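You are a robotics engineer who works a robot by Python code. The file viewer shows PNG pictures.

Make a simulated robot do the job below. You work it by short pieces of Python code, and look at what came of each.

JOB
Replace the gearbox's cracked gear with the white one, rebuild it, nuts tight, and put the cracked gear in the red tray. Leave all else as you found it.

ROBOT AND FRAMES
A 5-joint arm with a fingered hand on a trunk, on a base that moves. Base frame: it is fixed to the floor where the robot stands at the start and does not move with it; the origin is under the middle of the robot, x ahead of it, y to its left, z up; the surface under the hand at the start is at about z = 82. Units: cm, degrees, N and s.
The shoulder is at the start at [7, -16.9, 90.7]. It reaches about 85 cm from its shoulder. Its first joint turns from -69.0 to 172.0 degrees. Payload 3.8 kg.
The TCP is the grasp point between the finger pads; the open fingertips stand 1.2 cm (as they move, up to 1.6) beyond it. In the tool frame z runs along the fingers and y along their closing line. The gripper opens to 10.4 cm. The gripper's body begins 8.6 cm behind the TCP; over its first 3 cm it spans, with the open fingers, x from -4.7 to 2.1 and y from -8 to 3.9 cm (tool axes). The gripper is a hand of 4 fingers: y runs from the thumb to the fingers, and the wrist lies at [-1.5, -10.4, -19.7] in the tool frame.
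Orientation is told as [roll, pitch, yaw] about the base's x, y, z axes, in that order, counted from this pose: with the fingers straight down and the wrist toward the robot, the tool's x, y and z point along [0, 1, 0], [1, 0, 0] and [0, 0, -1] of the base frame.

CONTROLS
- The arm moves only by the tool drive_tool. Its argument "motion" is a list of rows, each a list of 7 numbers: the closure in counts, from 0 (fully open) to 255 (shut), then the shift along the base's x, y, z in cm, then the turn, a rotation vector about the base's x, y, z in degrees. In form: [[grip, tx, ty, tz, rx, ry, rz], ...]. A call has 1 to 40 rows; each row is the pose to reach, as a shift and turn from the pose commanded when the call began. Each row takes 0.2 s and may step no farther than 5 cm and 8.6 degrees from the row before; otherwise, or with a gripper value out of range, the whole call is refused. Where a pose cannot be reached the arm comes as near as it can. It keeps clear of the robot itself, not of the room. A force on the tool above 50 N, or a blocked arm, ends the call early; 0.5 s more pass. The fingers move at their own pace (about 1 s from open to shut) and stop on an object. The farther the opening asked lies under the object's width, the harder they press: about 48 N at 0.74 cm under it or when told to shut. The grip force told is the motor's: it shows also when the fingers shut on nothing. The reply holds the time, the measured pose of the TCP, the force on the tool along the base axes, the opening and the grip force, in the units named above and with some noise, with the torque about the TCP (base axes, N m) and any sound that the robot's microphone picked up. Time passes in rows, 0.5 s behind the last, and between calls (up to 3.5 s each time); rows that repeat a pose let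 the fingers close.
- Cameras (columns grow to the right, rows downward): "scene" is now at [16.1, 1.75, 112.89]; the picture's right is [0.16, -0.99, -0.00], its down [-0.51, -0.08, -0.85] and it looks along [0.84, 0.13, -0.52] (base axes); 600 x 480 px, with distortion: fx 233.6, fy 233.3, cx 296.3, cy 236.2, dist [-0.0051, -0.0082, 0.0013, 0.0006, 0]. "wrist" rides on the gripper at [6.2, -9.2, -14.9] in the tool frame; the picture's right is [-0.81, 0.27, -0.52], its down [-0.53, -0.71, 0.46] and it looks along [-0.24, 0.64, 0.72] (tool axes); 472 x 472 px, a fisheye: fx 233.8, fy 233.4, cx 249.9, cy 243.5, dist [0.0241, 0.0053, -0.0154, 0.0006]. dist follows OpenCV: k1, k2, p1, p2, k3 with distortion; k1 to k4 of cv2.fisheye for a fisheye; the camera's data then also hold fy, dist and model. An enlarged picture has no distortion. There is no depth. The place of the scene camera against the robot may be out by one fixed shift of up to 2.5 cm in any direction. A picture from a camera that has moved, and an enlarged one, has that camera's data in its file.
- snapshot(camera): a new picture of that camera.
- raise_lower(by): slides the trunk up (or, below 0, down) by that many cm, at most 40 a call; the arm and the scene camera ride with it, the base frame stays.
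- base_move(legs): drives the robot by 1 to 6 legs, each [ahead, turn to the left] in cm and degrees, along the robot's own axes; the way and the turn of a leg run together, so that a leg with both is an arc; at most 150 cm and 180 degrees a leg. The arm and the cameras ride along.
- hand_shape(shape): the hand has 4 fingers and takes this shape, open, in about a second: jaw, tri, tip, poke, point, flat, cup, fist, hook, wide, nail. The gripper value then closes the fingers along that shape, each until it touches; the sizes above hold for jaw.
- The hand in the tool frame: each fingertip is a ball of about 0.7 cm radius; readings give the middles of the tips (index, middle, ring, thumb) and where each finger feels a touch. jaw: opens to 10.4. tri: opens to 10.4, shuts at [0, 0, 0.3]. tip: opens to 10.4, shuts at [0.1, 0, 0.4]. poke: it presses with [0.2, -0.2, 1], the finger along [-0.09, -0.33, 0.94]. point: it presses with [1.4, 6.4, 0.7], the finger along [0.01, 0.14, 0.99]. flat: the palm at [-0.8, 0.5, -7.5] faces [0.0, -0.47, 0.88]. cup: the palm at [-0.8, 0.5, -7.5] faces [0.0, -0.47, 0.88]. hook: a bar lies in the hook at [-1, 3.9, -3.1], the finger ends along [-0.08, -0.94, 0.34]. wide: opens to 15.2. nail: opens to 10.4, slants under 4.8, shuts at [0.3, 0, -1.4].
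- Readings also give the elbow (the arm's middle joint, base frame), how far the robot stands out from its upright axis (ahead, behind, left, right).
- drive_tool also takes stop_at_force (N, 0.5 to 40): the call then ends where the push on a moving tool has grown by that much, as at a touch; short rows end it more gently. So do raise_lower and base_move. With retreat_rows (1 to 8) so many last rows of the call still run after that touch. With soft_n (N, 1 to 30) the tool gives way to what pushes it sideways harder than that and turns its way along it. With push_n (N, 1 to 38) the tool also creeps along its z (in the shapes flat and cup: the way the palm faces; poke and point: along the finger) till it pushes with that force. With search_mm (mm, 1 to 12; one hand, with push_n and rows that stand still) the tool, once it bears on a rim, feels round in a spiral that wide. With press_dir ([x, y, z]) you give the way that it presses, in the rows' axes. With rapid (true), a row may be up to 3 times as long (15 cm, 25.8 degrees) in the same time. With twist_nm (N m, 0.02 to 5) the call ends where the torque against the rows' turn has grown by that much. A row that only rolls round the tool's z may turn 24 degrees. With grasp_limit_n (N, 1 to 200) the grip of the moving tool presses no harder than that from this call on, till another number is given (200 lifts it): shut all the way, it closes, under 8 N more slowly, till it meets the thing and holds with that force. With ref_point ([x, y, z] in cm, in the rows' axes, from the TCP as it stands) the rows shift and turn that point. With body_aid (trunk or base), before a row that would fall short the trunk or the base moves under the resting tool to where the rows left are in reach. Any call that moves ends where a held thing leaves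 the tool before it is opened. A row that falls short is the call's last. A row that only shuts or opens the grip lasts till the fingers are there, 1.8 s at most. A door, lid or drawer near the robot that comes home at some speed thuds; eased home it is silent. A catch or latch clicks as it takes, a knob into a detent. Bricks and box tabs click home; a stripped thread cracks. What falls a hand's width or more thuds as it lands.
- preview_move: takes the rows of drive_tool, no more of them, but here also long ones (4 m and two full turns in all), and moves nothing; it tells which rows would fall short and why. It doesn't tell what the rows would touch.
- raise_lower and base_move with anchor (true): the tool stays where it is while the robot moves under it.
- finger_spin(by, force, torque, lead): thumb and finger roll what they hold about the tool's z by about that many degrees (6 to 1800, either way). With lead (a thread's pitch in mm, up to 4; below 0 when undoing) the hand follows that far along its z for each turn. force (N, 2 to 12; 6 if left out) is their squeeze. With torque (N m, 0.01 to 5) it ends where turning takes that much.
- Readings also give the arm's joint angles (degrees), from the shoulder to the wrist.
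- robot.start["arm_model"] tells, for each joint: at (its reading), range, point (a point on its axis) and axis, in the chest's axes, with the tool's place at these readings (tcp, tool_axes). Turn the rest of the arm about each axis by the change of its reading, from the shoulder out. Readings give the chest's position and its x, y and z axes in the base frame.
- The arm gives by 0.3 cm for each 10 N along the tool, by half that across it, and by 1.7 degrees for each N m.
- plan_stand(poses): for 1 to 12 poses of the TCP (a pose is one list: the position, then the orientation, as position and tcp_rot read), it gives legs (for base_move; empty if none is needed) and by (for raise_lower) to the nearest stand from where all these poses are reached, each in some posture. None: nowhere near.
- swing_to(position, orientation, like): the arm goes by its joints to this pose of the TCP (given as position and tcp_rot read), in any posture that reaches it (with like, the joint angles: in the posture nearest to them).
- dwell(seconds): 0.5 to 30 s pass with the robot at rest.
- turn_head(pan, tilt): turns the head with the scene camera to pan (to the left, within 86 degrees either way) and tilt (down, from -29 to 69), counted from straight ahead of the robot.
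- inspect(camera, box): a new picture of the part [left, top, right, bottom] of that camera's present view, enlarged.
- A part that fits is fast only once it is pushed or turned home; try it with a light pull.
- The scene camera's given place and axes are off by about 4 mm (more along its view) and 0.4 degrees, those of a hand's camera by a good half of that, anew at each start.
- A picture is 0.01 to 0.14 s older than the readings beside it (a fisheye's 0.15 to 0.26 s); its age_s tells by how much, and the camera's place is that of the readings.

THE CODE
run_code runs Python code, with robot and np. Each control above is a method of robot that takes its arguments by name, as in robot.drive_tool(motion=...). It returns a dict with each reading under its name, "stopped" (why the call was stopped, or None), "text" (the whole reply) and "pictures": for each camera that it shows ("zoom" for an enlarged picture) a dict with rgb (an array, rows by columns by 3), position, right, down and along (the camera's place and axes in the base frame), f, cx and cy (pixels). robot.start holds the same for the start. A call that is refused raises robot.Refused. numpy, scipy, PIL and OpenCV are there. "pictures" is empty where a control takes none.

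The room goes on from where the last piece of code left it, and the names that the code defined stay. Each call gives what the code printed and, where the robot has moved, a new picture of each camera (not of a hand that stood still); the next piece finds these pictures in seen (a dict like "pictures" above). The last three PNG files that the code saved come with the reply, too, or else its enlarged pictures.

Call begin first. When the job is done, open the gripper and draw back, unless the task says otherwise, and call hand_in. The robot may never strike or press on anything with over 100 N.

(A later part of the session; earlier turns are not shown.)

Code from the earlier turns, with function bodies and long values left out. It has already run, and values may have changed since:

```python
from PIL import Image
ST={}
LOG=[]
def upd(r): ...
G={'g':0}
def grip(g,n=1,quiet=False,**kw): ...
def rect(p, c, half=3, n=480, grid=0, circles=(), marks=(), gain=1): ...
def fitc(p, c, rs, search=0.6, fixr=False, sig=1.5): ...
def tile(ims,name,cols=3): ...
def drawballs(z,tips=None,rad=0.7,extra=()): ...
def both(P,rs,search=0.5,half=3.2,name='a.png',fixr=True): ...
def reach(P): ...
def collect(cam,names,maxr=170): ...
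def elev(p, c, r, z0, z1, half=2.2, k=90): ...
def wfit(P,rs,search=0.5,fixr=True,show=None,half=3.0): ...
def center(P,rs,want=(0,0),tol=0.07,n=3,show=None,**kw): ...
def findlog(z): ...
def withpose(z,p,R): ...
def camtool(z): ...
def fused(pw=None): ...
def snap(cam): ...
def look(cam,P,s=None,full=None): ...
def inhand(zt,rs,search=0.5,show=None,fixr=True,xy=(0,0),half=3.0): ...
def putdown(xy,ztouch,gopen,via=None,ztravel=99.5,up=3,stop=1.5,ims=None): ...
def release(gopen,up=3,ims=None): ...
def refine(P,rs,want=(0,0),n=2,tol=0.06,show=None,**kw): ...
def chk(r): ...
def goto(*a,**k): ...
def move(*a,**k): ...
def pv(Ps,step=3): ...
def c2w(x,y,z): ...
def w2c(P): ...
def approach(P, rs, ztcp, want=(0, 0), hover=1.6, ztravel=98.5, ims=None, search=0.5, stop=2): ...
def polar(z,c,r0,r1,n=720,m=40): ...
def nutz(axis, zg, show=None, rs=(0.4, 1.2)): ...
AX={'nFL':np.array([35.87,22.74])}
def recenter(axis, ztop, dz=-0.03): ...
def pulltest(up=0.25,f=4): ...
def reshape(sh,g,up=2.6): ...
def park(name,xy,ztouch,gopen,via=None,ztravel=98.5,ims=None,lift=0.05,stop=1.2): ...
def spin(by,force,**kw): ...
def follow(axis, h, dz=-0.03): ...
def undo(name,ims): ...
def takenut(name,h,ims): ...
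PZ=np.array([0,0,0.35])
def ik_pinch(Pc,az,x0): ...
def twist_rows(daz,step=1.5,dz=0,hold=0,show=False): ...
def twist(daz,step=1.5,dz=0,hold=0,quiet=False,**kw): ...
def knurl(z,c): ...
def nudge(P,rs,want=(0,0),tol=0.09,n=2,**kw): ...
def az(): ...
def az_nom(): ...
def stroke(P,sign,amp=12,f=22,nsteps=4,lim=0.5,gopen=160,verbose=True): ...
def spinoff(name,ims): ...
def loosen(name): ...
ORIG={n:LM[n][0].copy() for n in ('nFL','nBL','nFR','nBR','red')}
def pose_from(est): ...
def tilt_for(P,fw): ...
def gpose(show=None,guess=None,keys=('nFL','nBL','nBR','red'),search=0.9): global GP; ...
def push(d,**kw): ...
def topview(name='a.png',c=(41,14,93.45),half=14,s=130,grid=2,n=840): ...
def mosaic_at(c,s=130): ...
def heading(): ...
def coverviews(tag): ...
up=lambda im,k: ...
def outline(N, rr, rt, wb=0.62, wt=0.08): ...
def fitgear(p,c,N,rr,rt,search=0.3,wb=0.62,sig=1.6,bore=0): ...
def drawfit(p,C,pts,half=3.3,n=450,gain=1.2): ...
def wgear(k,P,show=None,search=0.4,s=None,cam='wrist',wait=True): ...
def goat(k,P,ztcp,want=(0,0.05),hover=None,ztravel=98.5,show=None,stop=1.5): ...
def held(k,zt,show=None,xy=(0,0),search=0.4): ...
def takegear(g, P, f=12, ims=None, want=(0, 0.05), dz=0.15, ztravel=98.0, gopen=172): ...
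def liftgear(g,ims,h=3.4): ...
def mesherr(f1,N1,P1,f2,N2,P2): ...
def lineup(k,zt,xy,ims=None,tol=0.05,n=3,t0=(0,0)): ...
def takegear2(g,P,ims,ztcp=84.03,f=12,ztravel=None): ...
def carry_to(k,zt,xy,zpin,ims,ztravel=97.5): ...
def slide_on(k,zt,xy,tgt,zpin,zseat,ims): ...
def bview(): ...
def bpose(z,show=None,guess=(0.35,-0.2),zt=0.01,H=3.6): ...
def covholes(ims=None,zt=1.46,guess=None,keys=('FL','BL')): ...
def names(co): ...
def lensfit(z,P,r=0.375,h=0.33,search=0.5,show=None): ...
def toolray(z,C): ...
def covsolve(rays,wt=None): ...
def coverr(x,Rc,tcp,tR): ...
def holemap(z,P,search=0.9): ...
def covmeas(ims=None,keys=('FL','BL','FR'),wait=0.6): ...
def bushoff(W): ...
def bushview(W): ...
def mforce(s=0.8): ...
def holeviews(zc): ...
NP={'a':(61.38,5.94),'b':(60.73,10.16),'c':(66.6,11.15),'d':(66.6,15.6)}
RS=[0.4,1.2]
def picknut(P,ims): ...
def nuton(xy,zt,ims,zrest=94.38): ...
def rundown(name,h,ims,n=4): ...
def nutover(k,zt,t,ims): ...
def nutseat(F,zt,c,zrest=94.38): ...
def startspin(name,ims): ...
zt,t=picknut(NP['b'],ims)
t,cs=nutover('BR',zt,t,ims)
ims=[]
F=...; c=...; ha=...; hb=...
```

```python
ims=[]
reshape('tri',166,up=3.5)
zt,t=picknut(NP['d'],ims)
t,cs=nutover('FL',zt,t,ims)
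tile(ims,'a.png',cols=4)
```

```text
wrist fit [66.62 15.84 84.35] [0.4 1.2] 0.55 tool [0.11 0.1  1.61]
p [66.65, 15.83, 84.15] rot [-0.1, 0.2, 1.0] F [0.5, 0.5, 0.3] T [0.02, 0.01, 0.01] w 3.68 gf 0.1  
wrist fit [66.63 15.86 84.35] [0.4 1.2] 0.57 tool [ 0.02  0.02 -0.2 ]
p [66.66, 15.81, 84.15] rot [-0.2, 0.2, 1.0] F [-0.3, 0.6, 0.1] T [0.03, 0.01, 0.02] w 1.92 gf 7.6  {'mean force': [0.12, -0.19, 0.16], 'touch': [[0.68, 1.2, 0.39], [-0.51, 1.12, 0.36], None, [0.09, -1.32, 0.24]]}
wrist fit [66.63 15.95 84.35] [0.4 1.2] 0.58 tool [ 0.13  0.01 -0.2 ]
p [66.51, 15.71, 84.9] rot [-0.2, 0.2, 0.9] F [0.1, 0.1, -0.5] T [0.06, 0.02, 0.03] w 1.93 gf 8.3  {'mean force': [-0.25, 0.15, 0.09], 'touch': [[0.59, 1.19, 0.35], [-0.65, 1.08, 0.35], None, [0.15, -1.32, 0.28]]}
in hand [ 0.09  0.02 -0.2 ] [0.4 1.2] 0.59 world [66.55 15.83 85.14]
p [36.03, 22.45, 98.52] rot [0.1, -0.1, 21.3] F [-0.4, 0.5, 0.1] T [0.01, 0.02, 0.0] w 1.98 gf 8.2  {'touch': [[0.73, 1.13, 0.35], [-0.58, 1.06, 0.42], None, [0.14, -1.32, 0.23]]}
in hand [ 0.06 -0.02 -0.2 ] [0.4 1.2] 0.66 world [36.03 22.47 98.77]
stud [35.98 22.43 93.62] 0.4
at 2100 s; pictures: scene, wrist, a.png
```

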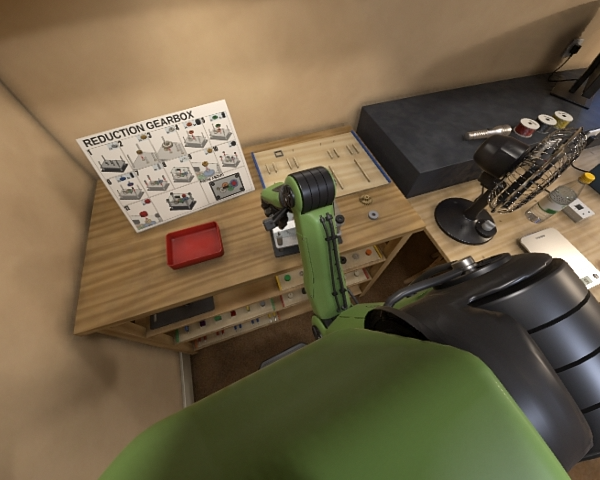

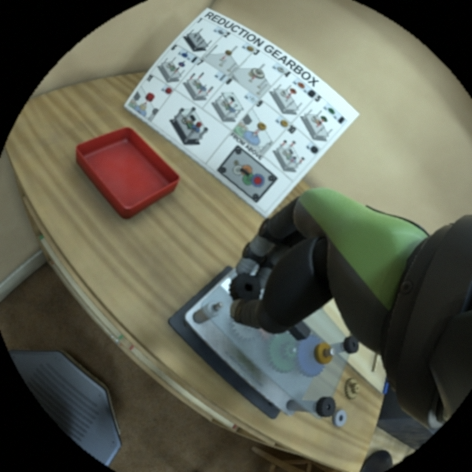

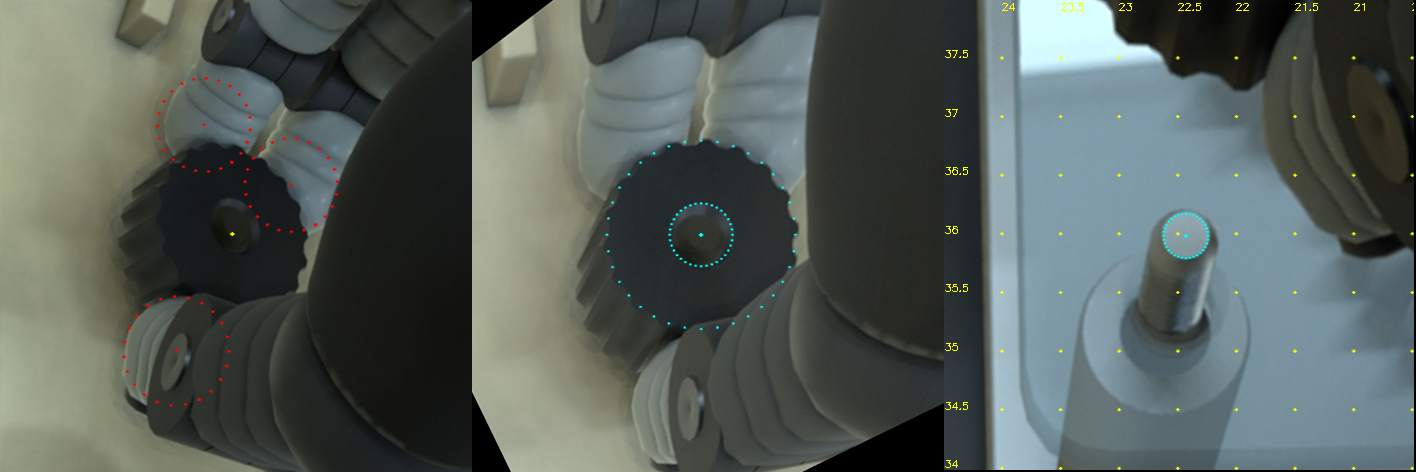

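```python
ims=[]
c,F=nuton((36.02,22.42),zt,ims)
if c[2]<94.7:
    if c[2]>94.44 or np.linalg.norm(F[:2])>1.5: c,F=nutseat(F,zt,c)
    if c[2]<94.48:
        AX['nFL']=c[:2].copy()
        ha,hb=startspin('nFL',ims)
        if hb<ha-0.08: h=rundown('nFL',hb,ims,n=3)
tile(ims,'a.png',cols=3)
```

```text
in hand [ 0.06 -0.02 -0.2 ] [0.4 1.2] 0.66 world [36.03 22.47 98.77]
in hand [ 0.05 -0.02 -0.2 ] [0.4 1.2] 0.66 world [36.03 22.46 95.52]
in hand [ 0.09 -0.03 -0.2 ] [0.4 1.2] 0.65 world [35.99 22.44 94.38]
F [ 0.69 -0.94  1.65] [-0.03, 0.01, 0.03] stop None None
wrist fit [36.07 22.42 94.38] [0.4 1.2] 0.63 tool [-0.08  0.16  1.55]
p [36.04, 22.45, 94.3] rot [-0.1, 0.1, 21.2] F [0.3, 0.1, -0.6] T [-0.02, -0.01, -0.02] w 3.84 gf 0.1  
wrist fit [36.11 22.42 94.38] [0.4 1.2] 0.66 tool [-0.05  0.08 -0.02]
wrist fit [36.1  22.42 94.38] [0.4 1.2] 0.67 tool [-0.04  0.06 -0.01]
nut top z 94.52 side err 0.01 score 0.66 tcp [36.03 22.44 94.37]
spin 380 4 -> 380.0 10 None None w 3.15
nut top z 94.23 side err 0.03 score 0.65 tcp [36.02 22.47 94.29]
spin 380 4 -> 380.0 11 None None w 2.42
nut top z 94.14 side err 0.03 score 0.64 tcp [36.07 22.44 94.13]
spin 380 4 -> 309.0 8 it turns too hard, or the strokes slip, at about 0.10 N m None w 2.95
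nut top z 94.12 side err 0.00 score 0.62 tcp [36.07 22.43 94.12]
spin 380 4 -> 72.0 2 it turns too hard, or the strokes slip, at about 0.11 N m None w 3.0
nut top z 94.10 side err 0.02 score 0.62 tcp [36.12 22.42 93.95]
at 2196 s; pictures: scene, wrist, a.png
```

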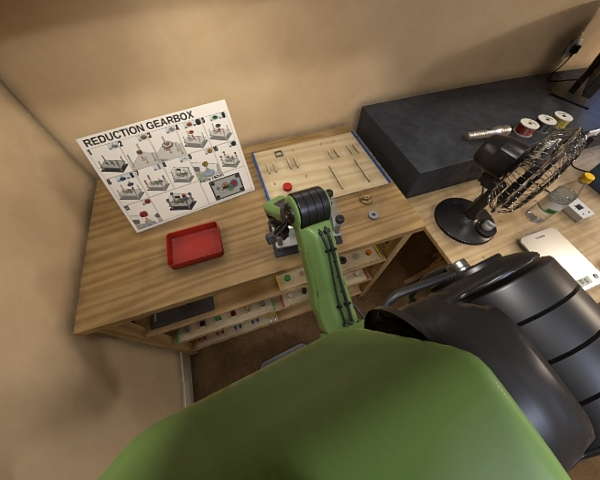

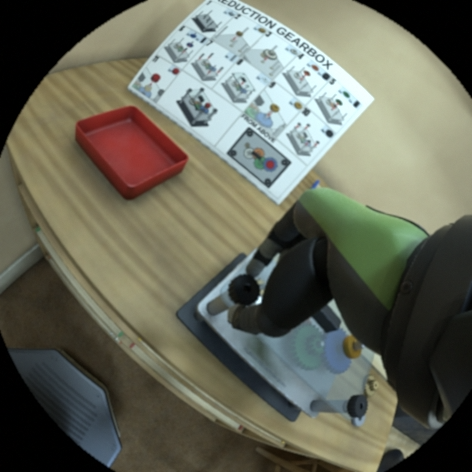

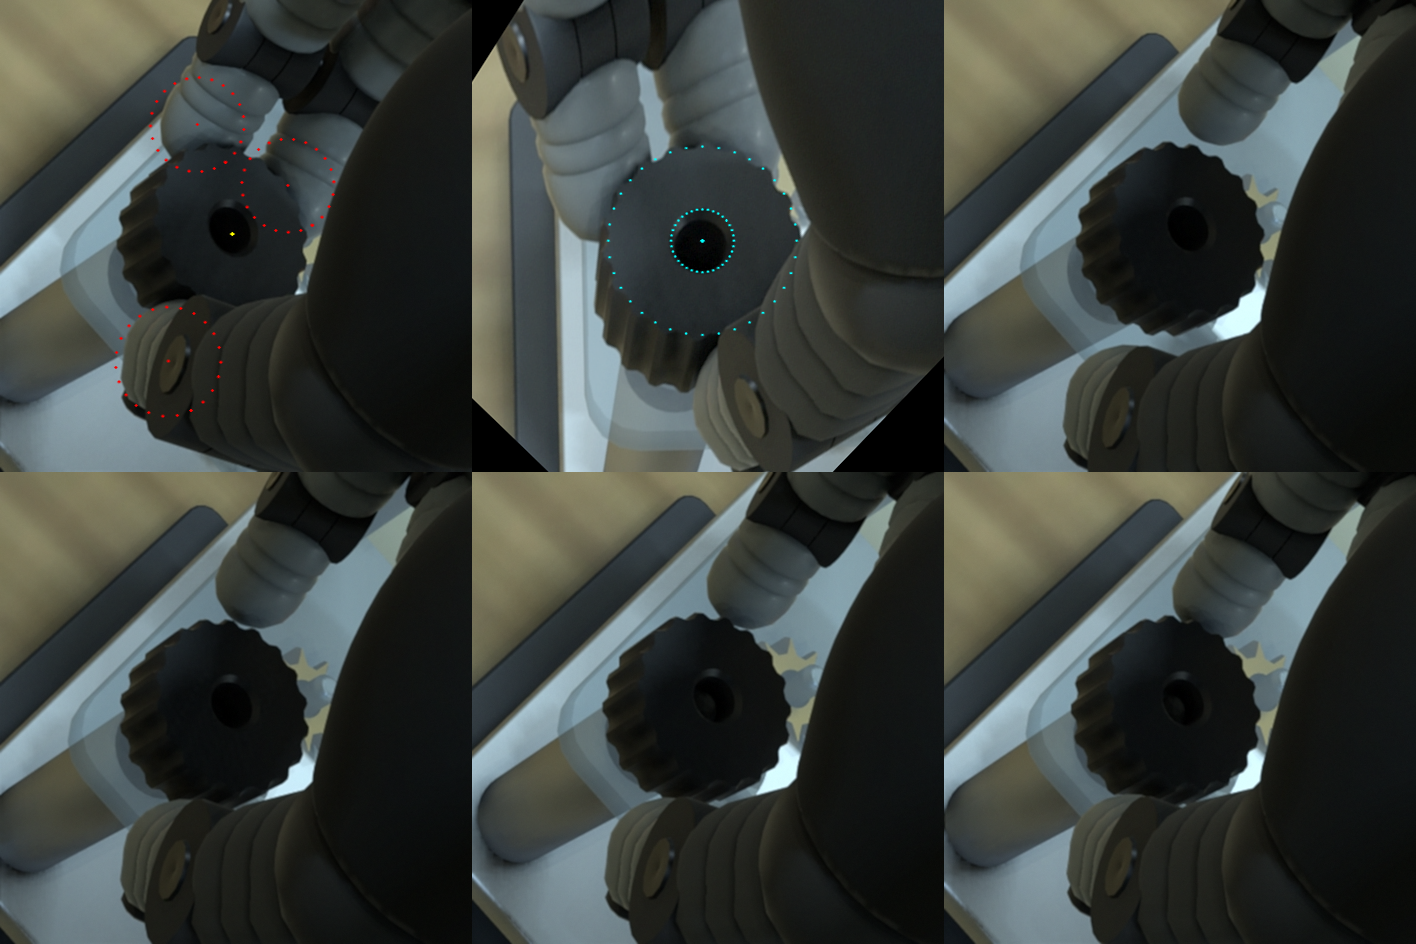

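```python
def kn(name,zc=93.96):
    upd(robot.dwell(seconds=0.5)); P=np.array([*AX[name],zc]); z=look('wrist',P); c,r_,s=fitc(z,P,RS,search=0.4,fixr=True)
    return knurl(z,c),c,z
AX['nFL']=np.array([36.1,22.42])
k0,c,z=kn('nFL'); print(k0,c,z['tR'].T@(c-z['tcp']))
for i in range(3):
    r=spin(40,12); k1,c,z=kn('nFL'); print('knurl',k1,'turn (mod 20)',round((k0-k1)%20,1),c); k0=k1
```

```text
2.9 [36.1  22.43 93.96] [ 0.02 -0.02 -0.01]
spin 40 12 -> 31.0 2 it turns too hard, or the strokes slip, at about 0.14 N m None w 3.03
knurl 4.3 turn (mod 20) 18.6 [36.09 22.43 93.96]
spin 40 12 -> 30.0 2 it turns too hard, or the strokes slip, at about 0.16 N m None w 3.12
knurl -2.5 turn (mod 20) 6.8 [36.1  22.44 93.96]
spin 40 12 -> 28.0 2 it turns too hard, or the strokes slip, at about 0.16 N m None w 3.36
knurl -6.0 turn (mod 20) 3.5 [36.08 22.44 93.96]
at 2220 s; pictures: scene, wrist, 2853_zoom.png, 2857_zoom.png, 2861_zoom.png
```

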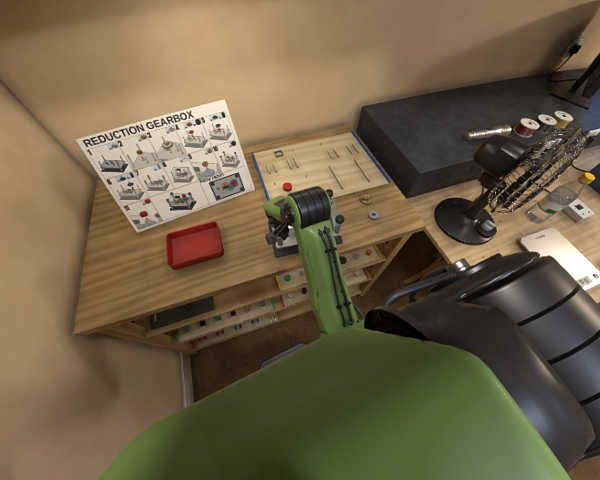

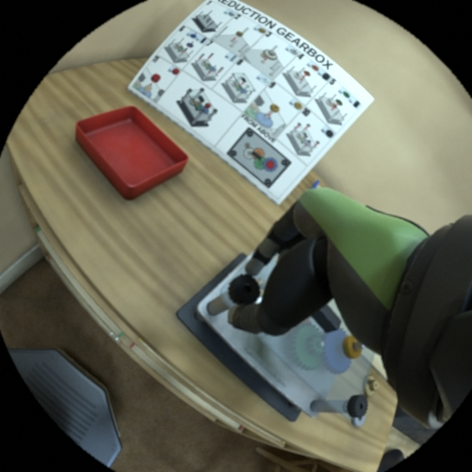

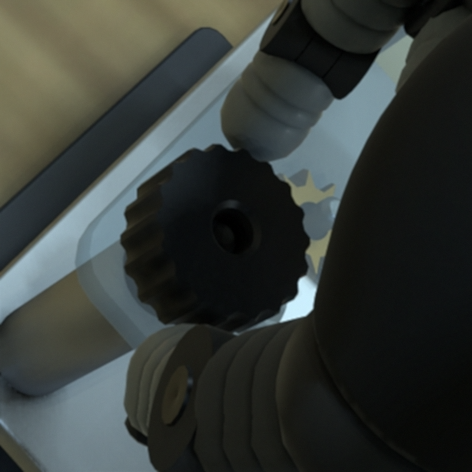

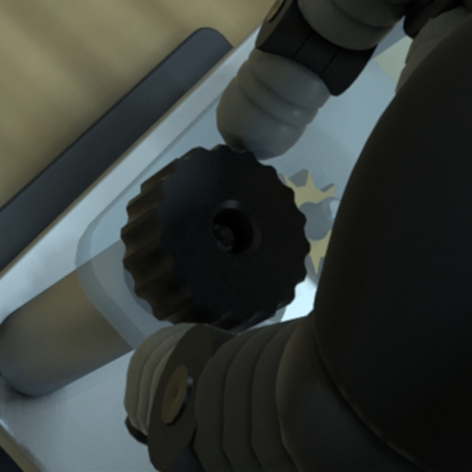

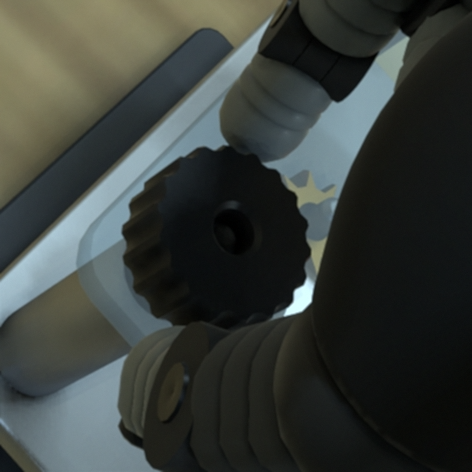

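```python
import re
def tighten(name,nmax=7):
    k0,c,z=kn(name); out=[]; small=0
    for i in range(nmax):
        r=spin(40,12); k1,c,z=kn(name); d=(k0-k1+2)%20-2; k0=k1
        m=re.search(r'about ([\d.]+) N m',r['stopped'] or ''); out.append((round(d,1),m and float(m.group(1))))
        if r.get('heard'): print('HEARD',r['heard']); break
        small=small+1 if (d<2.5 and m and float(m.group(1))>=0.14) else 0
        if small>=2: break
    print(name,out,c); return out
def tonut(name):
    P=np.array([*AX[name],93.96]); grip(160,n=2,quiet=True)
    p=ST['p']; r=goto([[p[0],p[1],98.3]],step=0.7,quiet=True); r=goto([[P[0],P[1],98.3]],step=1.5,quiet=True)
    c,t,z=approach(P,RS,93.93,ztravel=None); c,t,z=nudge(P,RS,tol=0.1,n=2); AX[name]=c[:2].copy()
TT={}
TT['nFL']=tighten('nFL',3)
tonut('nBR'); TT['nBR']=tighten('nBR')
Image.fromarray(kn('nBR')[2]['rgb']).save('a.png')
```

```text
spin 40 12 -> 29.0 2 it turns too hard, or the strokes slip, at about 0.17 N m None w 2.84
spin 40 12 -> 26.0 2 it turns too hard, or the strokes slip, at about 0.19 N m None w 3.14
spin 40 12 -> 26.0 2 it turns too hard, or the strokes slip, at about 0.17 N m None w 3.29
nFL [(1.8, 0.17), (2.6, 0.19), (0.7, 0.17)] [36.1  22.44 93.96]
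wrist fit [46.26  5.04 93.96] [0.4 1.2] 0.59 tool [ 0.05 -0.04  1.63]
p [46.15, 4.98, 94.04] rot [-0.1, 0.0, -23.6] F [-0.2, -0.2, -0.3] T [0.01, 0.03, -0.03] w 3.48 gf 0.1  
wrist fit [46.22  4.92 93.96] [0.4 1.2] 0.59 tool [-0.09  0.1   0.03]
wrist fit [46.22  4.92 93.96] [0.4 1.2] 0.59 tool [-0.09  0.09  0.04]
wrist fit [46.22  4.93 93.96] [0.4 1.2] 0.59 tool [-0.   -0.07 -0.02]
spin 40 12 -> 30.0 2 it turns too hard, or the strokes slip, at about 0.15 N m None w 2.73
spin 40 12 -> 27.0 2 it turns too hard, or the strokes slip, at about 0.15 N m None w 2.85
spin 40 12 -> 28.0 2 it turns too hard, or the strokes slip, at about 0.16 N m None w 2.97
nBR [(14.5, 0.15), (0.2, 0.15), (1.2, 0.16)] [46.23  4.91 93.96]
at 2279 s; pictures: scene, wrist, a.png
```

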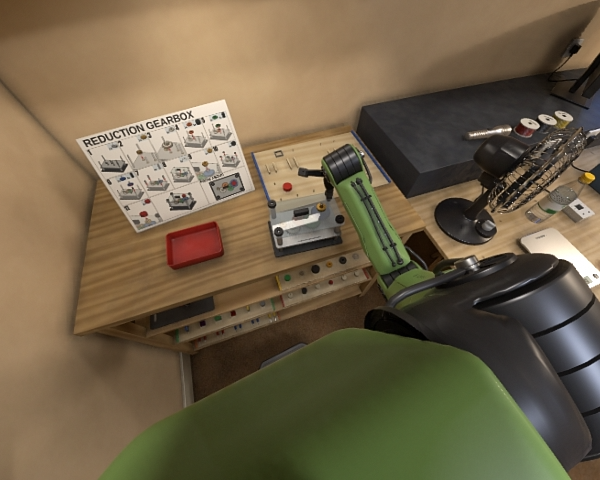

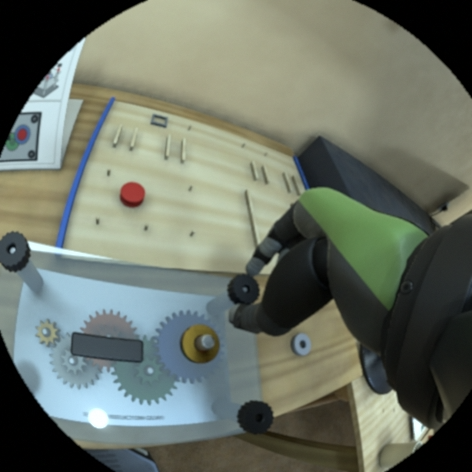

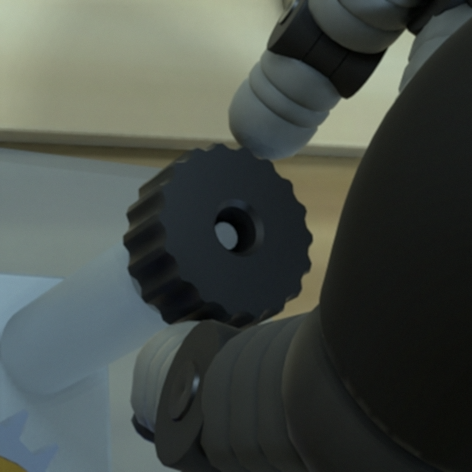

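```python
TT['nBR']+=tighten('nBR',4)
tonut('nBL'); TT['nBL']=tighten('nBL')
ims=[kn('nBL')[2]['rgb']]
tonut('nFR'); TT['nFR']=tighten('nFR')
ims.append(kn('nFR')[2]['rgb']); tile(ims,'a.png')
print(TT)
```

```text
spin 40 12 -> 29.0 2 it turns too hard, or the strokes slip, at about 0.18 N m None w 2.89
spin 40 12 -> 30.0 2 it turns too hard, or the strokes slip, at about 0.15 N m None w 2.79
nBR [(1.0, 0.18), (0.5, 0.15)] [46.23  4.91 93.96]
wrist fit [46.05 22.62 93.96] [0.4 1.2] 0.57 tool [ 0.06 -0.02  1.67]
p [46.11, 22.64, 93.88] rot [0.0, 0.2, 15.3] F [-0.1, -0.6, 0.0] T [-0.03, 0.01, -0.03] w 3.52 gf 0.0  
wrist fit [46.05 22.61 93.96] [0.4 1.2] 0.58 tool [-0.04  0.02 -0.04]
wrist fit [46.05 22.62 93.96] [0.4 1.2] 0.57 tool [-0.03  0.02 -0.04]
spin 40 12 -> 38.0 3 None None w 2.93
spin 40 12 -> 30.0 2 it turns too hard, or the strokes slip, at about 0.17 N m None w 3.12
spin 40 12 -> 27.0 2 it turns too hard, or the strokes slip, at about 0.17 N m None w 3.3
spin 40 12 -> 28.0 2 it turns too hard, or the strokes slip, at about 0.15 N m None w 3.22
spin 40 12 -> 27.0 2 it turns too hard, or the strokes slip, at about 0.17 N m None w 3.14
spin 40 12 -> 41.0 4 None None w 3.05
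spin 40 12 -> 38.0 3 None None w 2.89
nBL [(10.0, None), (16.1, 0.17), (0.4, 0.17), (2.6, 0.15), (3.9, 0.17), (2.7, None), (-0.9, None)] [45.99 22.58 93.96]
wrist fit [36.3   4.73 93.96] [0.4 1.2] 0.54 tool [-0.02  0.15  1.61]
p [36.37, 4.77, 93.89] rot [0.0, 0.0, -25.9] F [1.1, 0.9, 0.0] T [-0.02, 0.02, 0.0] w 3.72 gf 0.0  
wrist fit [36.26  4.82 93.96] [0.4 1.2] 0.57 tool [ 0.06 -0.09 -0.07]
wrist fit [36.27  4.83 93.96] [0.4 1.2] 0.57 tool [ 0.07 -0.09 -0.07]
wrist fit [36.29  4.79 93.96] [0.4 1.2] 0.57 tool [-0.01  0.04 -0.05]
spin 40 12 -> 32.0 2 it turns too hard, or the strokes slip, at about 0.13 N m None w 2.74
spin 40 12 -> 39.0 4 None None w 2.94
spin 40 12 -> 30.0 2 it turns too hard, or the strokes slip, at about 0.17 N m None w 2.88
spin 40 12 -> 28.0 2 it turns too hard, or the strokes slip, at about 0.17 N m None w 2.93
spin 40 12 -> 30.0 2 it turns too hard, or the strokes slip, at about 0.17 N m None w 2.71
spin 40 12 -> 30.0 2 it turns too hard, or the strokes slip, at about 0.18 N m None w 2.83
nFR [(13.7, 0.13), (10.3, None), (5.2, 0.17), (5.2, 0.17), (1.1, 0.17), (0.4, 0.18)] [36.27  4.74 93.96]
{'nFL': [(1.8, 0.17), (2.6, 0.19), (0.7, 0.17)], 'nBR': [(14.5, 0.15), (0.2, 0.15), (1.2, 0.16), (1.0, 0.18), (0.5, 0.15)], 'nBL': [(10.0, None), (16.1, 0.17), (0.4, 0.17), (2.6, 0.15), (3.9, 0.17), (2.7, None), (-0.9, None)], 'nFR': [(13.7, 0.13), (10.3, None), (5.2, 0.17), (5.2, 0.17), (1.1, 0.17), (0.4, 0.18)]}
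at 2428 s; pictures: scene, wrist, a.png
```

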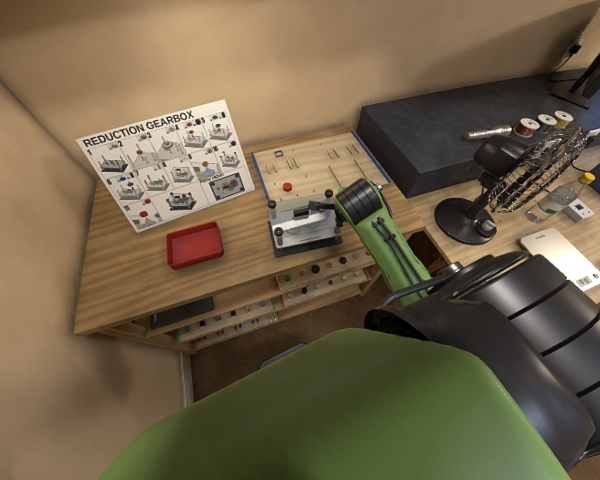

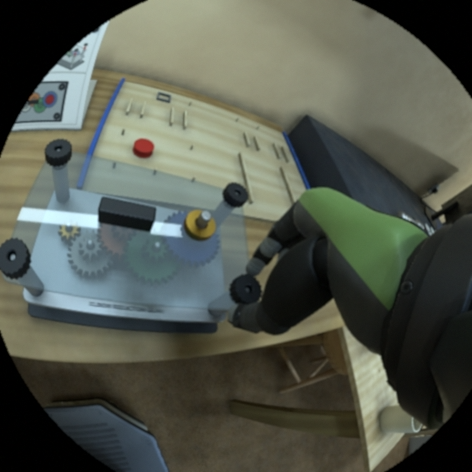

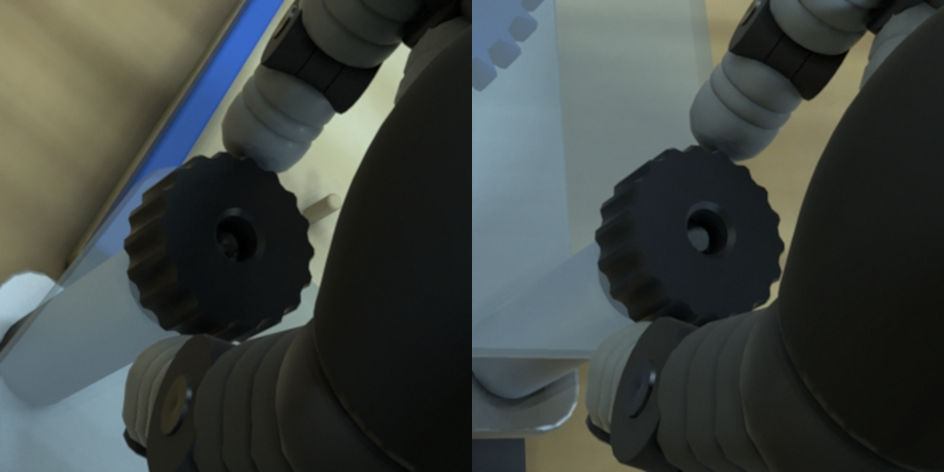

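```python
def tz(n=3):
    T=[];Fm=[]
    for i in range(n):
        r=upd(robot.dwell(seconds=0.5)); T.append(r['ft_torque'][2]); Fm.append(r['mean force'])
    return float(np.mean(T)),np.mean(Fm,0)
def safestroke(name,amp=10,f=18,sub=3.4,tmax=0.22):
    P=np.array([*AX[name],93.96]); grip(160,n=2,quiet=True)
    twist(az_nom()-az(),3,quiet=True); k0,c,z=kn(name)
    twist(az_nom()+amp-az(),3,quiet=True)
    for i in range(2):
        upd(robot.dwell(seconds=0.5)); z=look('wrist',P); c,r_,s=fitc(z,P,RS,search=0.5,fixr=True)
        e=np.array([c[0],c[1],P[2]-0.42])-(z['tcp']+z['tR']@PZ)+z['tR'][:,1]*(-0.05)
        if np.linalg.norm(e)<0.1: break
        move(e*0.85,quiet=True)
    r=grip(255,n=6,grasp_limit_n=f,quiet=True); ok=True; Ts=[]
    for i in range(int(round(2*amp/sub))+1):
        th=r['fingertips'][3]; w=r['grip_width']
        if abs(th[0])>0.42 or w<1.25: print('ABORT',th,w); ok=False; break
        T,F=tz(2); r=ST['r']; th=r['fingertips'][3]; Ts.append(round(T,2))
        print('  az %.1f Tz %.2f F %s w %.2f gf %.0f thumb %s'%(az()-az_nom(),T,F.round(1),r['grip_width'],r['gripper_force'],th))
        if abs(th[0])>0.42 or r['grip_width']<1.25: print('ABORT'); ok=False; break
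        if T>tmax or i==int(round(2*amp/sub)): break
        if np.linalg.norm(F[:2])>2.2: move([*np.clip(F[:2]/16*0.7,-0.15,0.15),0],quiet=True)
        r=twist(-sub,1.2,hold=1,stop_at_force=6,quiet=True)
        if r['stopped'] or r.get('heard'): print('STOP',r['stopped'],r.get('heard')); ok=False; break
    if not ok and (abs(ST['r']['fingertips'][3][0])>0.7 or ST['r']['grip_width']<1.0): raise Exception('thumb off: not opening')
    grip(160,n=2,quiet=True); twist(az_nom()-az(),3,quiet=True); k1,c,z=kn(name)
    print(name,'turned',round((k0-k1+3)%20-3,1),'max T',max(Ts) if Ts else None,c); return Ts,z
def tonut3(name,travel=True):
    P=np.array([*AX[name],93.96]); grip(160,n=2,quiet=True)
    if travel:
        p=ST['p']; r=goto([[p[0],p[1],98.3]],step=0.7,quiet=True); r=goto([[P[0],P[1],98.3]],step=1.5,quiet=True)
    c,t,z=approach(P,RS,93.97,want=(0,0.03),ztravel=None); AX[name]=c[:2].copy()
reshape('tri',160); tonut3('nFR',travel=False)
Ts,z=safestroke('nFR')
Image.fromarray(z['rgb']).save('a.png')
```

```text
wrist fit [36.32  4.78 93.96] [0.4 1.2] 0.54 tool [ 0.05 -0.03  1.64]
p [36.33, 4.82, 93.86] rot [-0.1, 0.1, -25.7] F [0.7, -0.5, -0.1] T [0.01, -0.02, -0.04] w 3.92 gf 0.0  
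wrist fit [36.27  4.83 93.96] [0.4 1.2] 0.57 tool [ 0.03 -0.   -0.03]
  az 10.2 Tz 0.03 F [-1.  -0.1  0.1] w 1.78 gf 18 thumb [-0.01, -1.52, 0.21]
  az 6.9 Tz 0.07 F [-0.9 -0.6 -0.1] w 1.72 gf 18 thumb [-0.17, -1.59, 0.24]
  az 3.7 Tz 0.09 F [-1.1 -0.4 -0. ] w 1.70 gf 18 thumb [-0.1, -1.61, 0.24]
  az 0.2 Tz 0.16 F [-2.9 -0.1 -0.2] w 1.70 gf 18 thumb [-0.07, -1.61, 0.19]
  az -3.0 Tz 0.16 F [-0.6 -0.2 -0.1] w 1.66 gf 18 thumb [0.03, -1.58, 0.19]
  az -6.5 Tz 0.16 F [-0.2 -1.5  0.1] w 1.69 gf 18 thumb [0.11, -1.48, 0.19]
  az -10.1 Tz 0.17 F [ 1.  -2.8  0.1] w 1.61 gf 18 thumb [0.21, -1.55, 0.17]
nFR turned 5.6 max T 0.17 [36.24  4.76 93.96]
at 2460 s; pictures: scene, wrist, a.png
```

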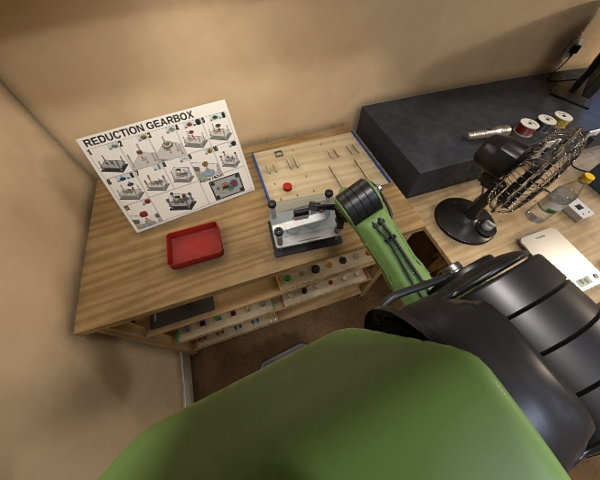

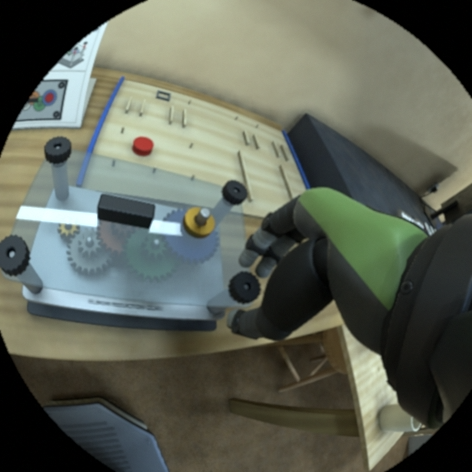

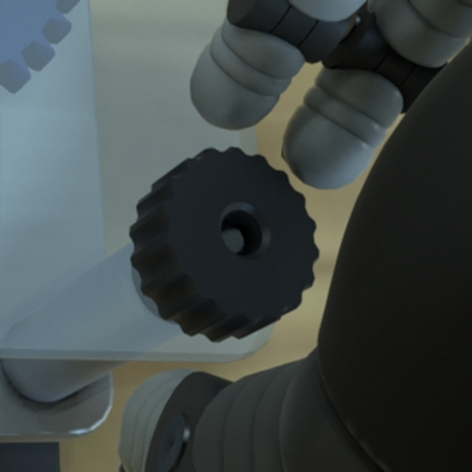

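```python
def finish(name,n=3,goal=0.195):
    for i in range(n):
        Ts,z=safestroke(name,amp=12,f=18,sub=4,tmax=0.23)
        if len(Ts)<4: print('short stroke'); break
        if np.mean(sorted(Ts)[-2:])>=goal: break
    return z
z=finish('nFR')
Image.fromarray(z['rgb']).save('a.png')
```

```text
ABORT [-0.89, 0.1, -0.17] 0.29
Traceback (most recent call last):
  File "code181", line 7, in <module>
    z=finish('nFR')
  File "code181", line 3, in finish
    Ts,z=safestroke(name,amp=12,f=18,sub=4,tmax=0.23)
         ~~~~~~~~~~^^^^^^^^^^^^^^^^^^^^^^^^^^^^^^^^^^
  File "code180", line 26, in safestroke
    if not ok and (abs(ST['r']['fingertips'][3][0])>0.7 or ST['r']['grip_width']<1.0): raise Exception('thumb off: not opening')
                                                                                       ^^^^^^^^^^^^^^^^^^^^^^^^^^^^^^^^^^^^^^^^^
Exception: thumb off: not opening
at 2467 s; hardest force stop 63 N; pictures: scene, wrist, 3077_zoom.png, 3081_zoom.png, 3085_zoom.png
```

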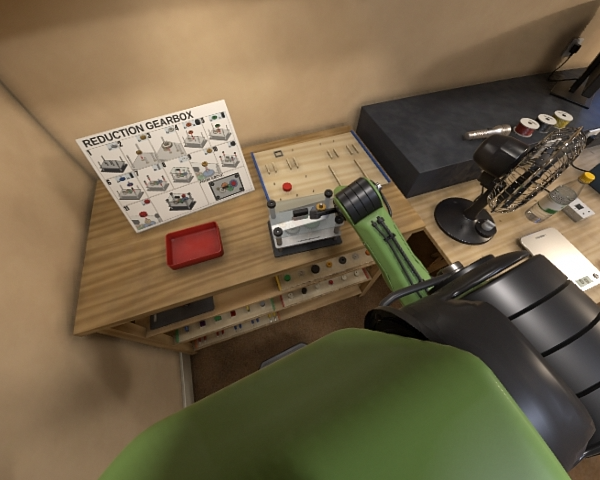

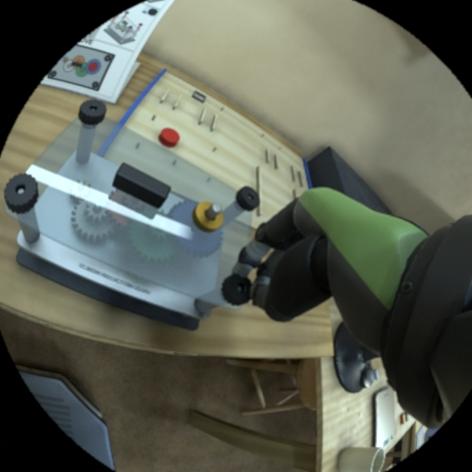

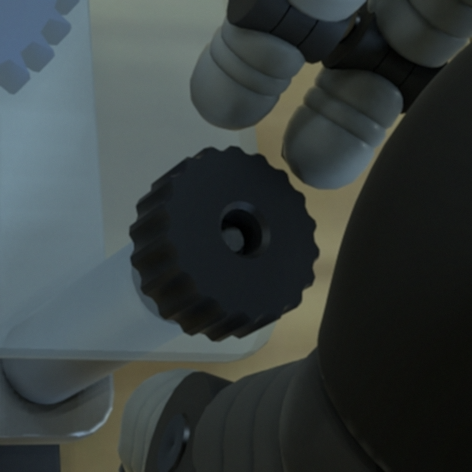

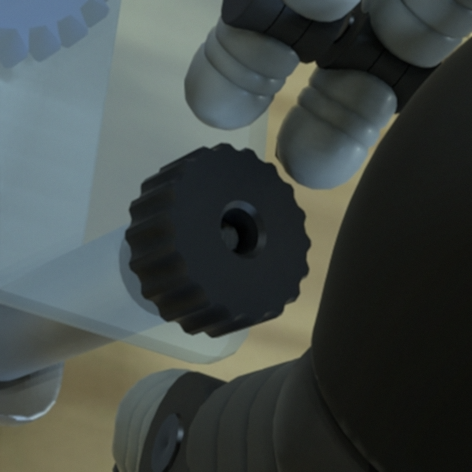

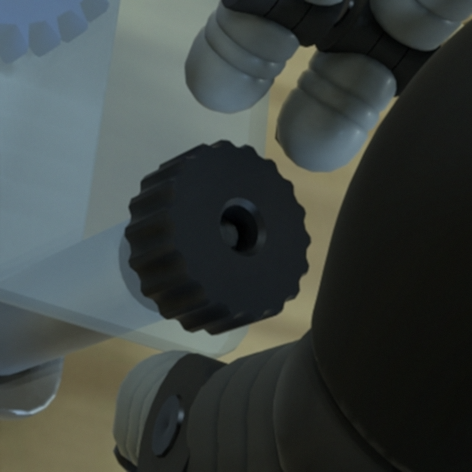

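```python
for l in LOG[-8:]:
    print(l['time_s'],l['position'],l['tcp_rot'],'w',l['grip_width'],'gf',l['gripper_force'],'F',l['force'],l.get('mean force'),'T',l['ft_torque'],l['fingertips'],l.get('touch'),l['stopped'],l.get('heard'))
print(LOG[-1]['text'])
full=snap('wrist'); P=np.array([*AX['nFR'],93.96]); z=look('wrist',P,full=full)
c,r_,s=fitc(z,P,RS,search=1.2,fixr=True); print(c,s,z['tR'].T@(c-z['tcp']))
ims=[drawballs(z),rect(z,P,half=3,n=472,circles=[(c[0],c[1],1.2)],grid=1,gain=1.4)]
for k in ('nFL','nBL','nBR'):
    P=np.array([*AX[k],93.96]); z2=look('wrist',P,full=full,s=60); c2,r_,s=fitc(z2,P,RS,search=1.0,fixr=True); print(k,c2,c2[:2]-AX[k],round(s,2))
tile(ims,'a.png')
```

```text
2460.0 [36.09, 4.81, 93.96] [-0.1, 0.2, -25.7] w 3.9 gf 0.1 F [0.1, 0.0, -0.9] [-0.21, -0.3, -0.13] T [0.0, -0.02, 0.02] [[0.98, 2.63, 0.47], [-0.94, 2.59, 0.39], [-2.48, -0.67, -5.63], [0.01, -2.72, 0.16]] None None None
2460.5 [36.08, 4.77, 93.93] [0.1, -0.2, -25.5] w 3.9 gf 0.1 F [-0.1, 0.2, -0.2] None T [0.02, 0.0, -0.02] [[0.98, 2.63, 0.47], [-0.94, 2.59, 0.39], [-2.48, -0.67, -5.63], [0.01, -2.72, 0.16]] None None None
2461.0 [36.1, 4.77, 93.95] [0.1, -0.2, -25.5] w 3.9 gf 0.0 F [0.7, -0.2, 0.1] [0.13, 0.3, 0.26] T [-0.02, -0.02, -0.02] [[0.98, 2.63, 0.47], [-0.94, 2.59, 0.39], [-2.48, -0.67, -5.63], [0.01, -2.72, 0.16]] None None None
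2462.5 [36.09, 4.82, 93.99] [-7.1, -0.2, -13.5] w 3.88 gf 0.1 F [0.0, 0.2, 0.8] None T [0.02, -0.02, 0.03] [[0.98, 2.63, 0.47], [-0.94, 2.59, 0.39], [-2.48, -0.67, -5.63], [0.01, -2.72, 0.16]] None None None
2463.0 [36.09, 4.81, 93.99] [-7.0, -0.2, -13.6] w 3.88 gf 0.0 F [0.1, -0.3, 0.7] [-0.09, 0.55, 0.54] T [-0.01, 0.0, -0.01] [[0.98, 2.63, 0.47], [-0.94, 2.59, 0.39], [-2.48, -0.67, -5.63], [0.01, -2.72, 0.16]] None None None
2463.4 [36.32, 4.93, 93.93] [-7.0, -0.2, -13.6] w 3.88 gf 0.1 F [0.6, 0.3, 1.2] None T [0.03, -0.01, -0.01] [[0.98, 2.63, 0.47], [-0.94, 2.59, 0.39], [-2.48, -0.67, -5.63], [0.01, -2.72, 0.16]] None None None
2463.9 [36.32, 4.93, 93.94] [-7.0, -0.2, -13.6] w 3.88 gf 0.1 F [-0.9, 0.5, 0.3] [0.28, -0.41, 0.4] T [0.01, 0.02, 0.0] [[0.98, 2.63, 0.47], [-0.94, 2.59, 0.39], [-2.48, -0.67, -5.63], [0.01, -2.72, 0.16]] None None None
2466.6 [36.33, 4.34, 94.12] [-7.5, -0.5, -13.6] w 0.29 gf 18.6 F [1.6, -6.9, 4.8] [-0.76, -3.67, 2.77] T [-0.11, 0.02, -0.07] [[0.97, 1.06, 0.53], [-0.94, 0.36, 0.23], [-2.53, -0.39, -6.59], [-0.89, 0.1, -0.17]] [[0.99, 0.97, 0.48], None, None, [-0.78, -0.11, 0.34]] stopped in row 6: the force on the tool passed its limit at 63 N (the readings are from after the stop); the commanded pose is now the measured one None
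time_s: 2466.6
position: [36.33, 4.34, 94.12]
tcp_rot: [-7.5, -0.5, -13.6]
force: [1.6, -6.9, 4.8]
mean force: [-0.76, -3.67, 2.77]
ft_torque: [-0.11, 0.02, -0.07]
grip_width: 0.29
gripper_force: 18.6
shape: tri
fingertips: [[0.97, 1.06, 0.53], [-0.94, 0.36, 0.23], [-2.53, -0.39, -6.59], [-0.89, 0.1, -0.17]]
touch: [[0.99, 0.97, 0.48], -, -, [-0.78, -0.11, 0.34]]
joint angles: [-1.0, 25.0, 0.0, 133.1, 0.0, -102.2, 30.8]
elbow: [5.31, -4.14, 98.45]
joints allow a turn about the tool's z of: [0.0, 0.0]
trunk travel left (down, up): [-74.7, 19.3]
robot x, y, heading: [-10.38, 24.78, 12.5]
stands out: [46.1, 27.2, 30.9, 38.3]
chest position: [-10.51, 24.34, 129.48]
chest axes: [[0.9764, 0.2158, 0.0004], [-0.2158, 0.9764, 0.0014], [-0.0001, -0.0014, 1.0]]
head pan, tilt: [-25.0, 58.1]
stops so far: 1, the hardest at 63 N
stopped in row 6: the force on the tool passed its limit at 63 N (the readings are from after the stop); the commanded pose is now the measured one
[36.24  4.79 93.96] 0.5543230469971272 [ 0.47 -0.2   0.1 ]
nFL [35.94 22.53 93.96] [-0.16  0.11] 0.64
nBL [46.03 22.71 93.96] [-0.02  0.09] 0.59
nBR [46.32  4.95 93.96] [0.09 0.02] 0.59
at 2467 s; pictures: a.png
```

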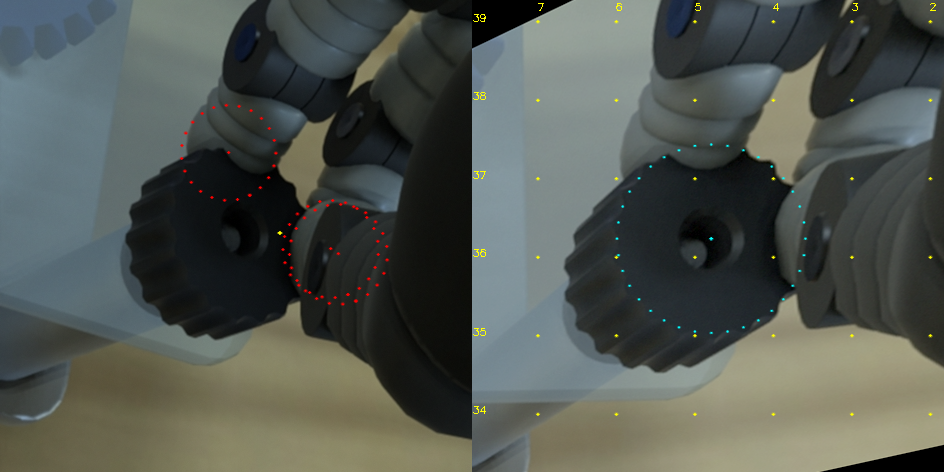

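```python
G['g']=255
r=move([[0,-0.3,0.1],[0,-0.5,0.5]],step=0.1,stop_at_force=10,hold=2); print(r['fingertips'])
if not r['stopped'] or 'left the tool' in r['stopped']:
    r=move([0,-0.2,1.6],step=0.15,stop_at_force=10,hold=2); print(r['fingertips'])
z=look('wrist',[*AX['nFR'],94.5]); Image.fromarray(drawballs(z)).save('a.png')
```

```text
p [36.63, 4.08, 94.28] rot [-7.4, -0.5, -15.3] F [7.1, -0.3, -2.7] T [0.01, 0.0, -0.03] w 0.0 gf 18.0  {'mean force': [7.05, -1.53, -3.01], 'touch': [[0.86, 0.41, 0.33], None, None, None], 'stops so far': '1, the hardest at 63 N'}
[[0.8, 0.53, 0.44], [-1.1, 0.4, 0.42], [-2.53, -0.39, -6.59], [-0.63, 0.24, -0.14]]
p [36.68, 3.93, 94.9] rot [-7.1, -1.0, -16.0] F [7.1, -2.5, 6.7] T [-0.01, -0.11, -0.09] w 0.0 gf 17.6 STOP:stopped in row 3: the held thing left the tool; the commanded pose is now the measured one {'touch': [[0.95, 0.2, 0.9], None, None, None], 'stops so far': '1, the hardest at 63 N', 'stopped in row 3': 'the held thing left the tool; the commanded pose is now the measured one'}
[[0.86, 0.23, 0.24], [-1.1, 0.4, 0.42], [-2.53, -0.39, -6.59], [-0.63, 0.24, -0.14]]
at 2470 s; pictures: scene, wrist, a.png
```

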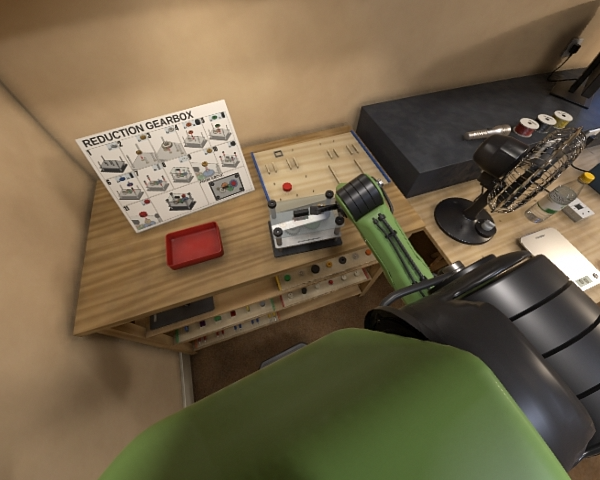

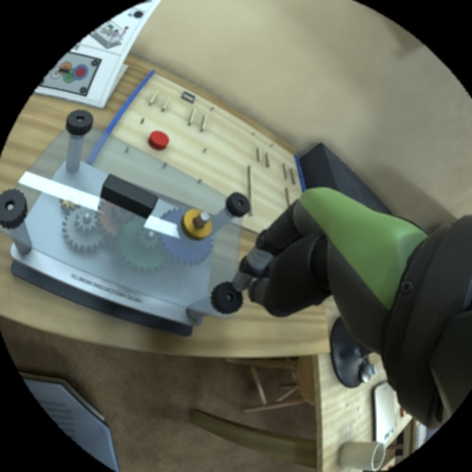

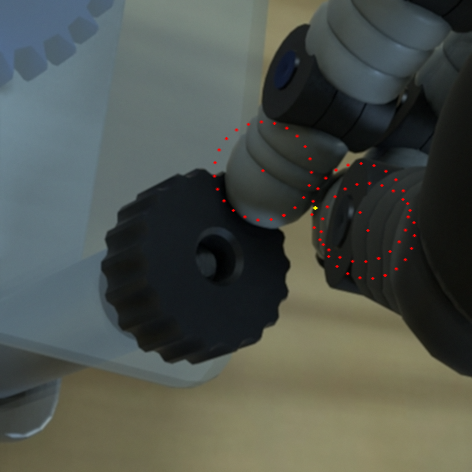

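```python
r=move([0.1,0,2.5],step=0.2,hold=2); print(r['fingertips'])
r=grip(160,n=2); print(r['fingertips'])
r=goto([[36.4,4.5,98.3]],step=0.4); r=twist(az_nom()-az(),2)
upd(robot.dwell(seconds=0.5)); full=snap('wrist'); ims=[]
for k in ('nFL','nBL','nBR','nFR'):
    P=np.array([*AX[k],93.96]); z2=look('wrist',P,full=full,s=60); c2,r_,s=fitc(z2,P,RS,search=1.0,fixr=True); print(k,c2,c2[:2]-AX[k],round(s,2)); ims.append(z2['rgb'])
tile(ims,'a.png',cols=4)
```

```text
p [36.47, 3.99, 97.25] rot [-7.4, -0.9, -17.6] F [-0.3, -0.6, 0.3] T [0.01, -0.01, 0.01] w 0.0 gf 17.9  {'mean force': [0.18, -0.02, -0.23], 'stops so far': '1, the hardest at 63 N'}
[[0.63, -0.49, -0.09], [-1.1, 0.4, 0.42], [-2.53, -0.39, -6.59], [-0.63, 0.24, -0.14]]
p [36.46, 3.99, 97.23] rot [-7.4, -0.9, -17.6] F [0.1, 0.4, -1.2] T [0.02, -0.01, 0.03] w 3.9 gf 0.0  {'mean force': [-0.07, -0.01, -0.1], 'stops so far': '1, the hardest at 63 N'}
[[0.82, 2.58, 0.43], [-0.91, 2.58, 0.4], [-2.53, -0.66, -5.5], [0.06, -2.78, 0.28]]
p [36.41, 4.54, 98.3] rot [0.1, -0.4, -29.5] F [-1.1, 0.0, 0.5] T [0.01, 0.02, 0.03] w 3.9 gf 0.0  {'stops so far': '1, the hardest at 63 N'}
Traceback (most recent call last):
  File "code184", line 3, in <module>
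    r=goto([[36.4,4.5,98.3]],step=0.4); r=twist(az_nom()-az(),2)
                                          ~~~~~^^^^^^^^^^^^^^^^^
  File "code61", line 19, in twist
    r=upd(robot.drive_tool(motion=twist_rows(daz,step,dz,hold),**kw))
                                  ~~~~~~~~~~^^^^^^^^^^^^^^^^^^
  File "code61", line 14, in twist_rows
    x,t,R,e=ik_pinch(Pc+[0,0,dz*s],az0+daz*s,x); assert e<0.3,e
                                                        ^^^^^
AssertionError: 0.3396149910093039
at 2476 s; pictures: scene, wrist
```

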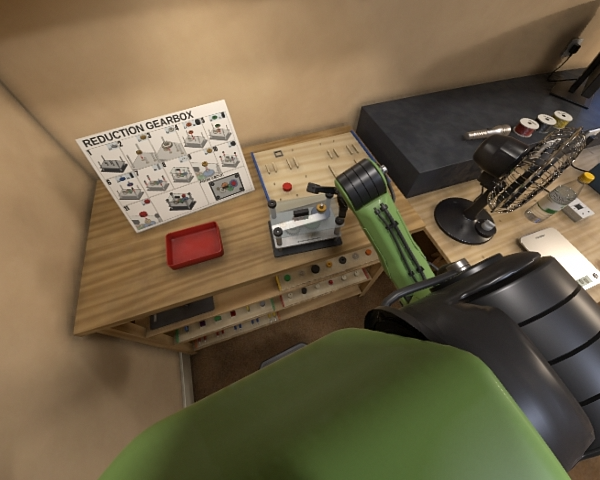

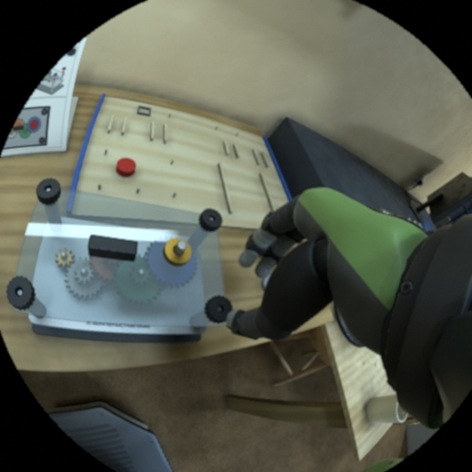

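```python
upd(robot.dwell(seconds=0.5)); full=snap('wrist'); ims=[]
for k in ('nFL','nBL','nBR','nFR'):
    P=np.array([*AX[k],93.96]); z2=look('wrist',P,full=full,s=60); c2,r_,s=fitc(z2,P,RS,search=1.0,fixr=True); print(k,c2,c2[:2]-AX[k],round(s,2),knurl(z2,c2)); ims.append(z2['rgb'])
tile(ims,'a.png',cols=4)
print(ORIG)
```

```text
nFL [35.84 22.64 93.96] [-0.26  0.22] 0.65 -0.5
nBL [45.88 22.59 93.96] [-0.17 -0.03] 0.69 4.7
nBR [45.8   4.9  93.96] [-0.42 -0.03] 0.59 -2.2
nFR [35.76  4.92 93.96] [-0.51  0.09] 0.51 -5.0
{'nFL': array([35.81, 22.75, 93.94]), 'nBL': array([45.77, 23.73, 93.94]), 'nFR': array([37.5 ,  5.26, 93.98]), 'nBR': array([47.42,  6.23, 94.02]), 'red': array([42.83,  9.48, 94.94])}
at 2476 s; pictures: scene, wrist, a.png
```

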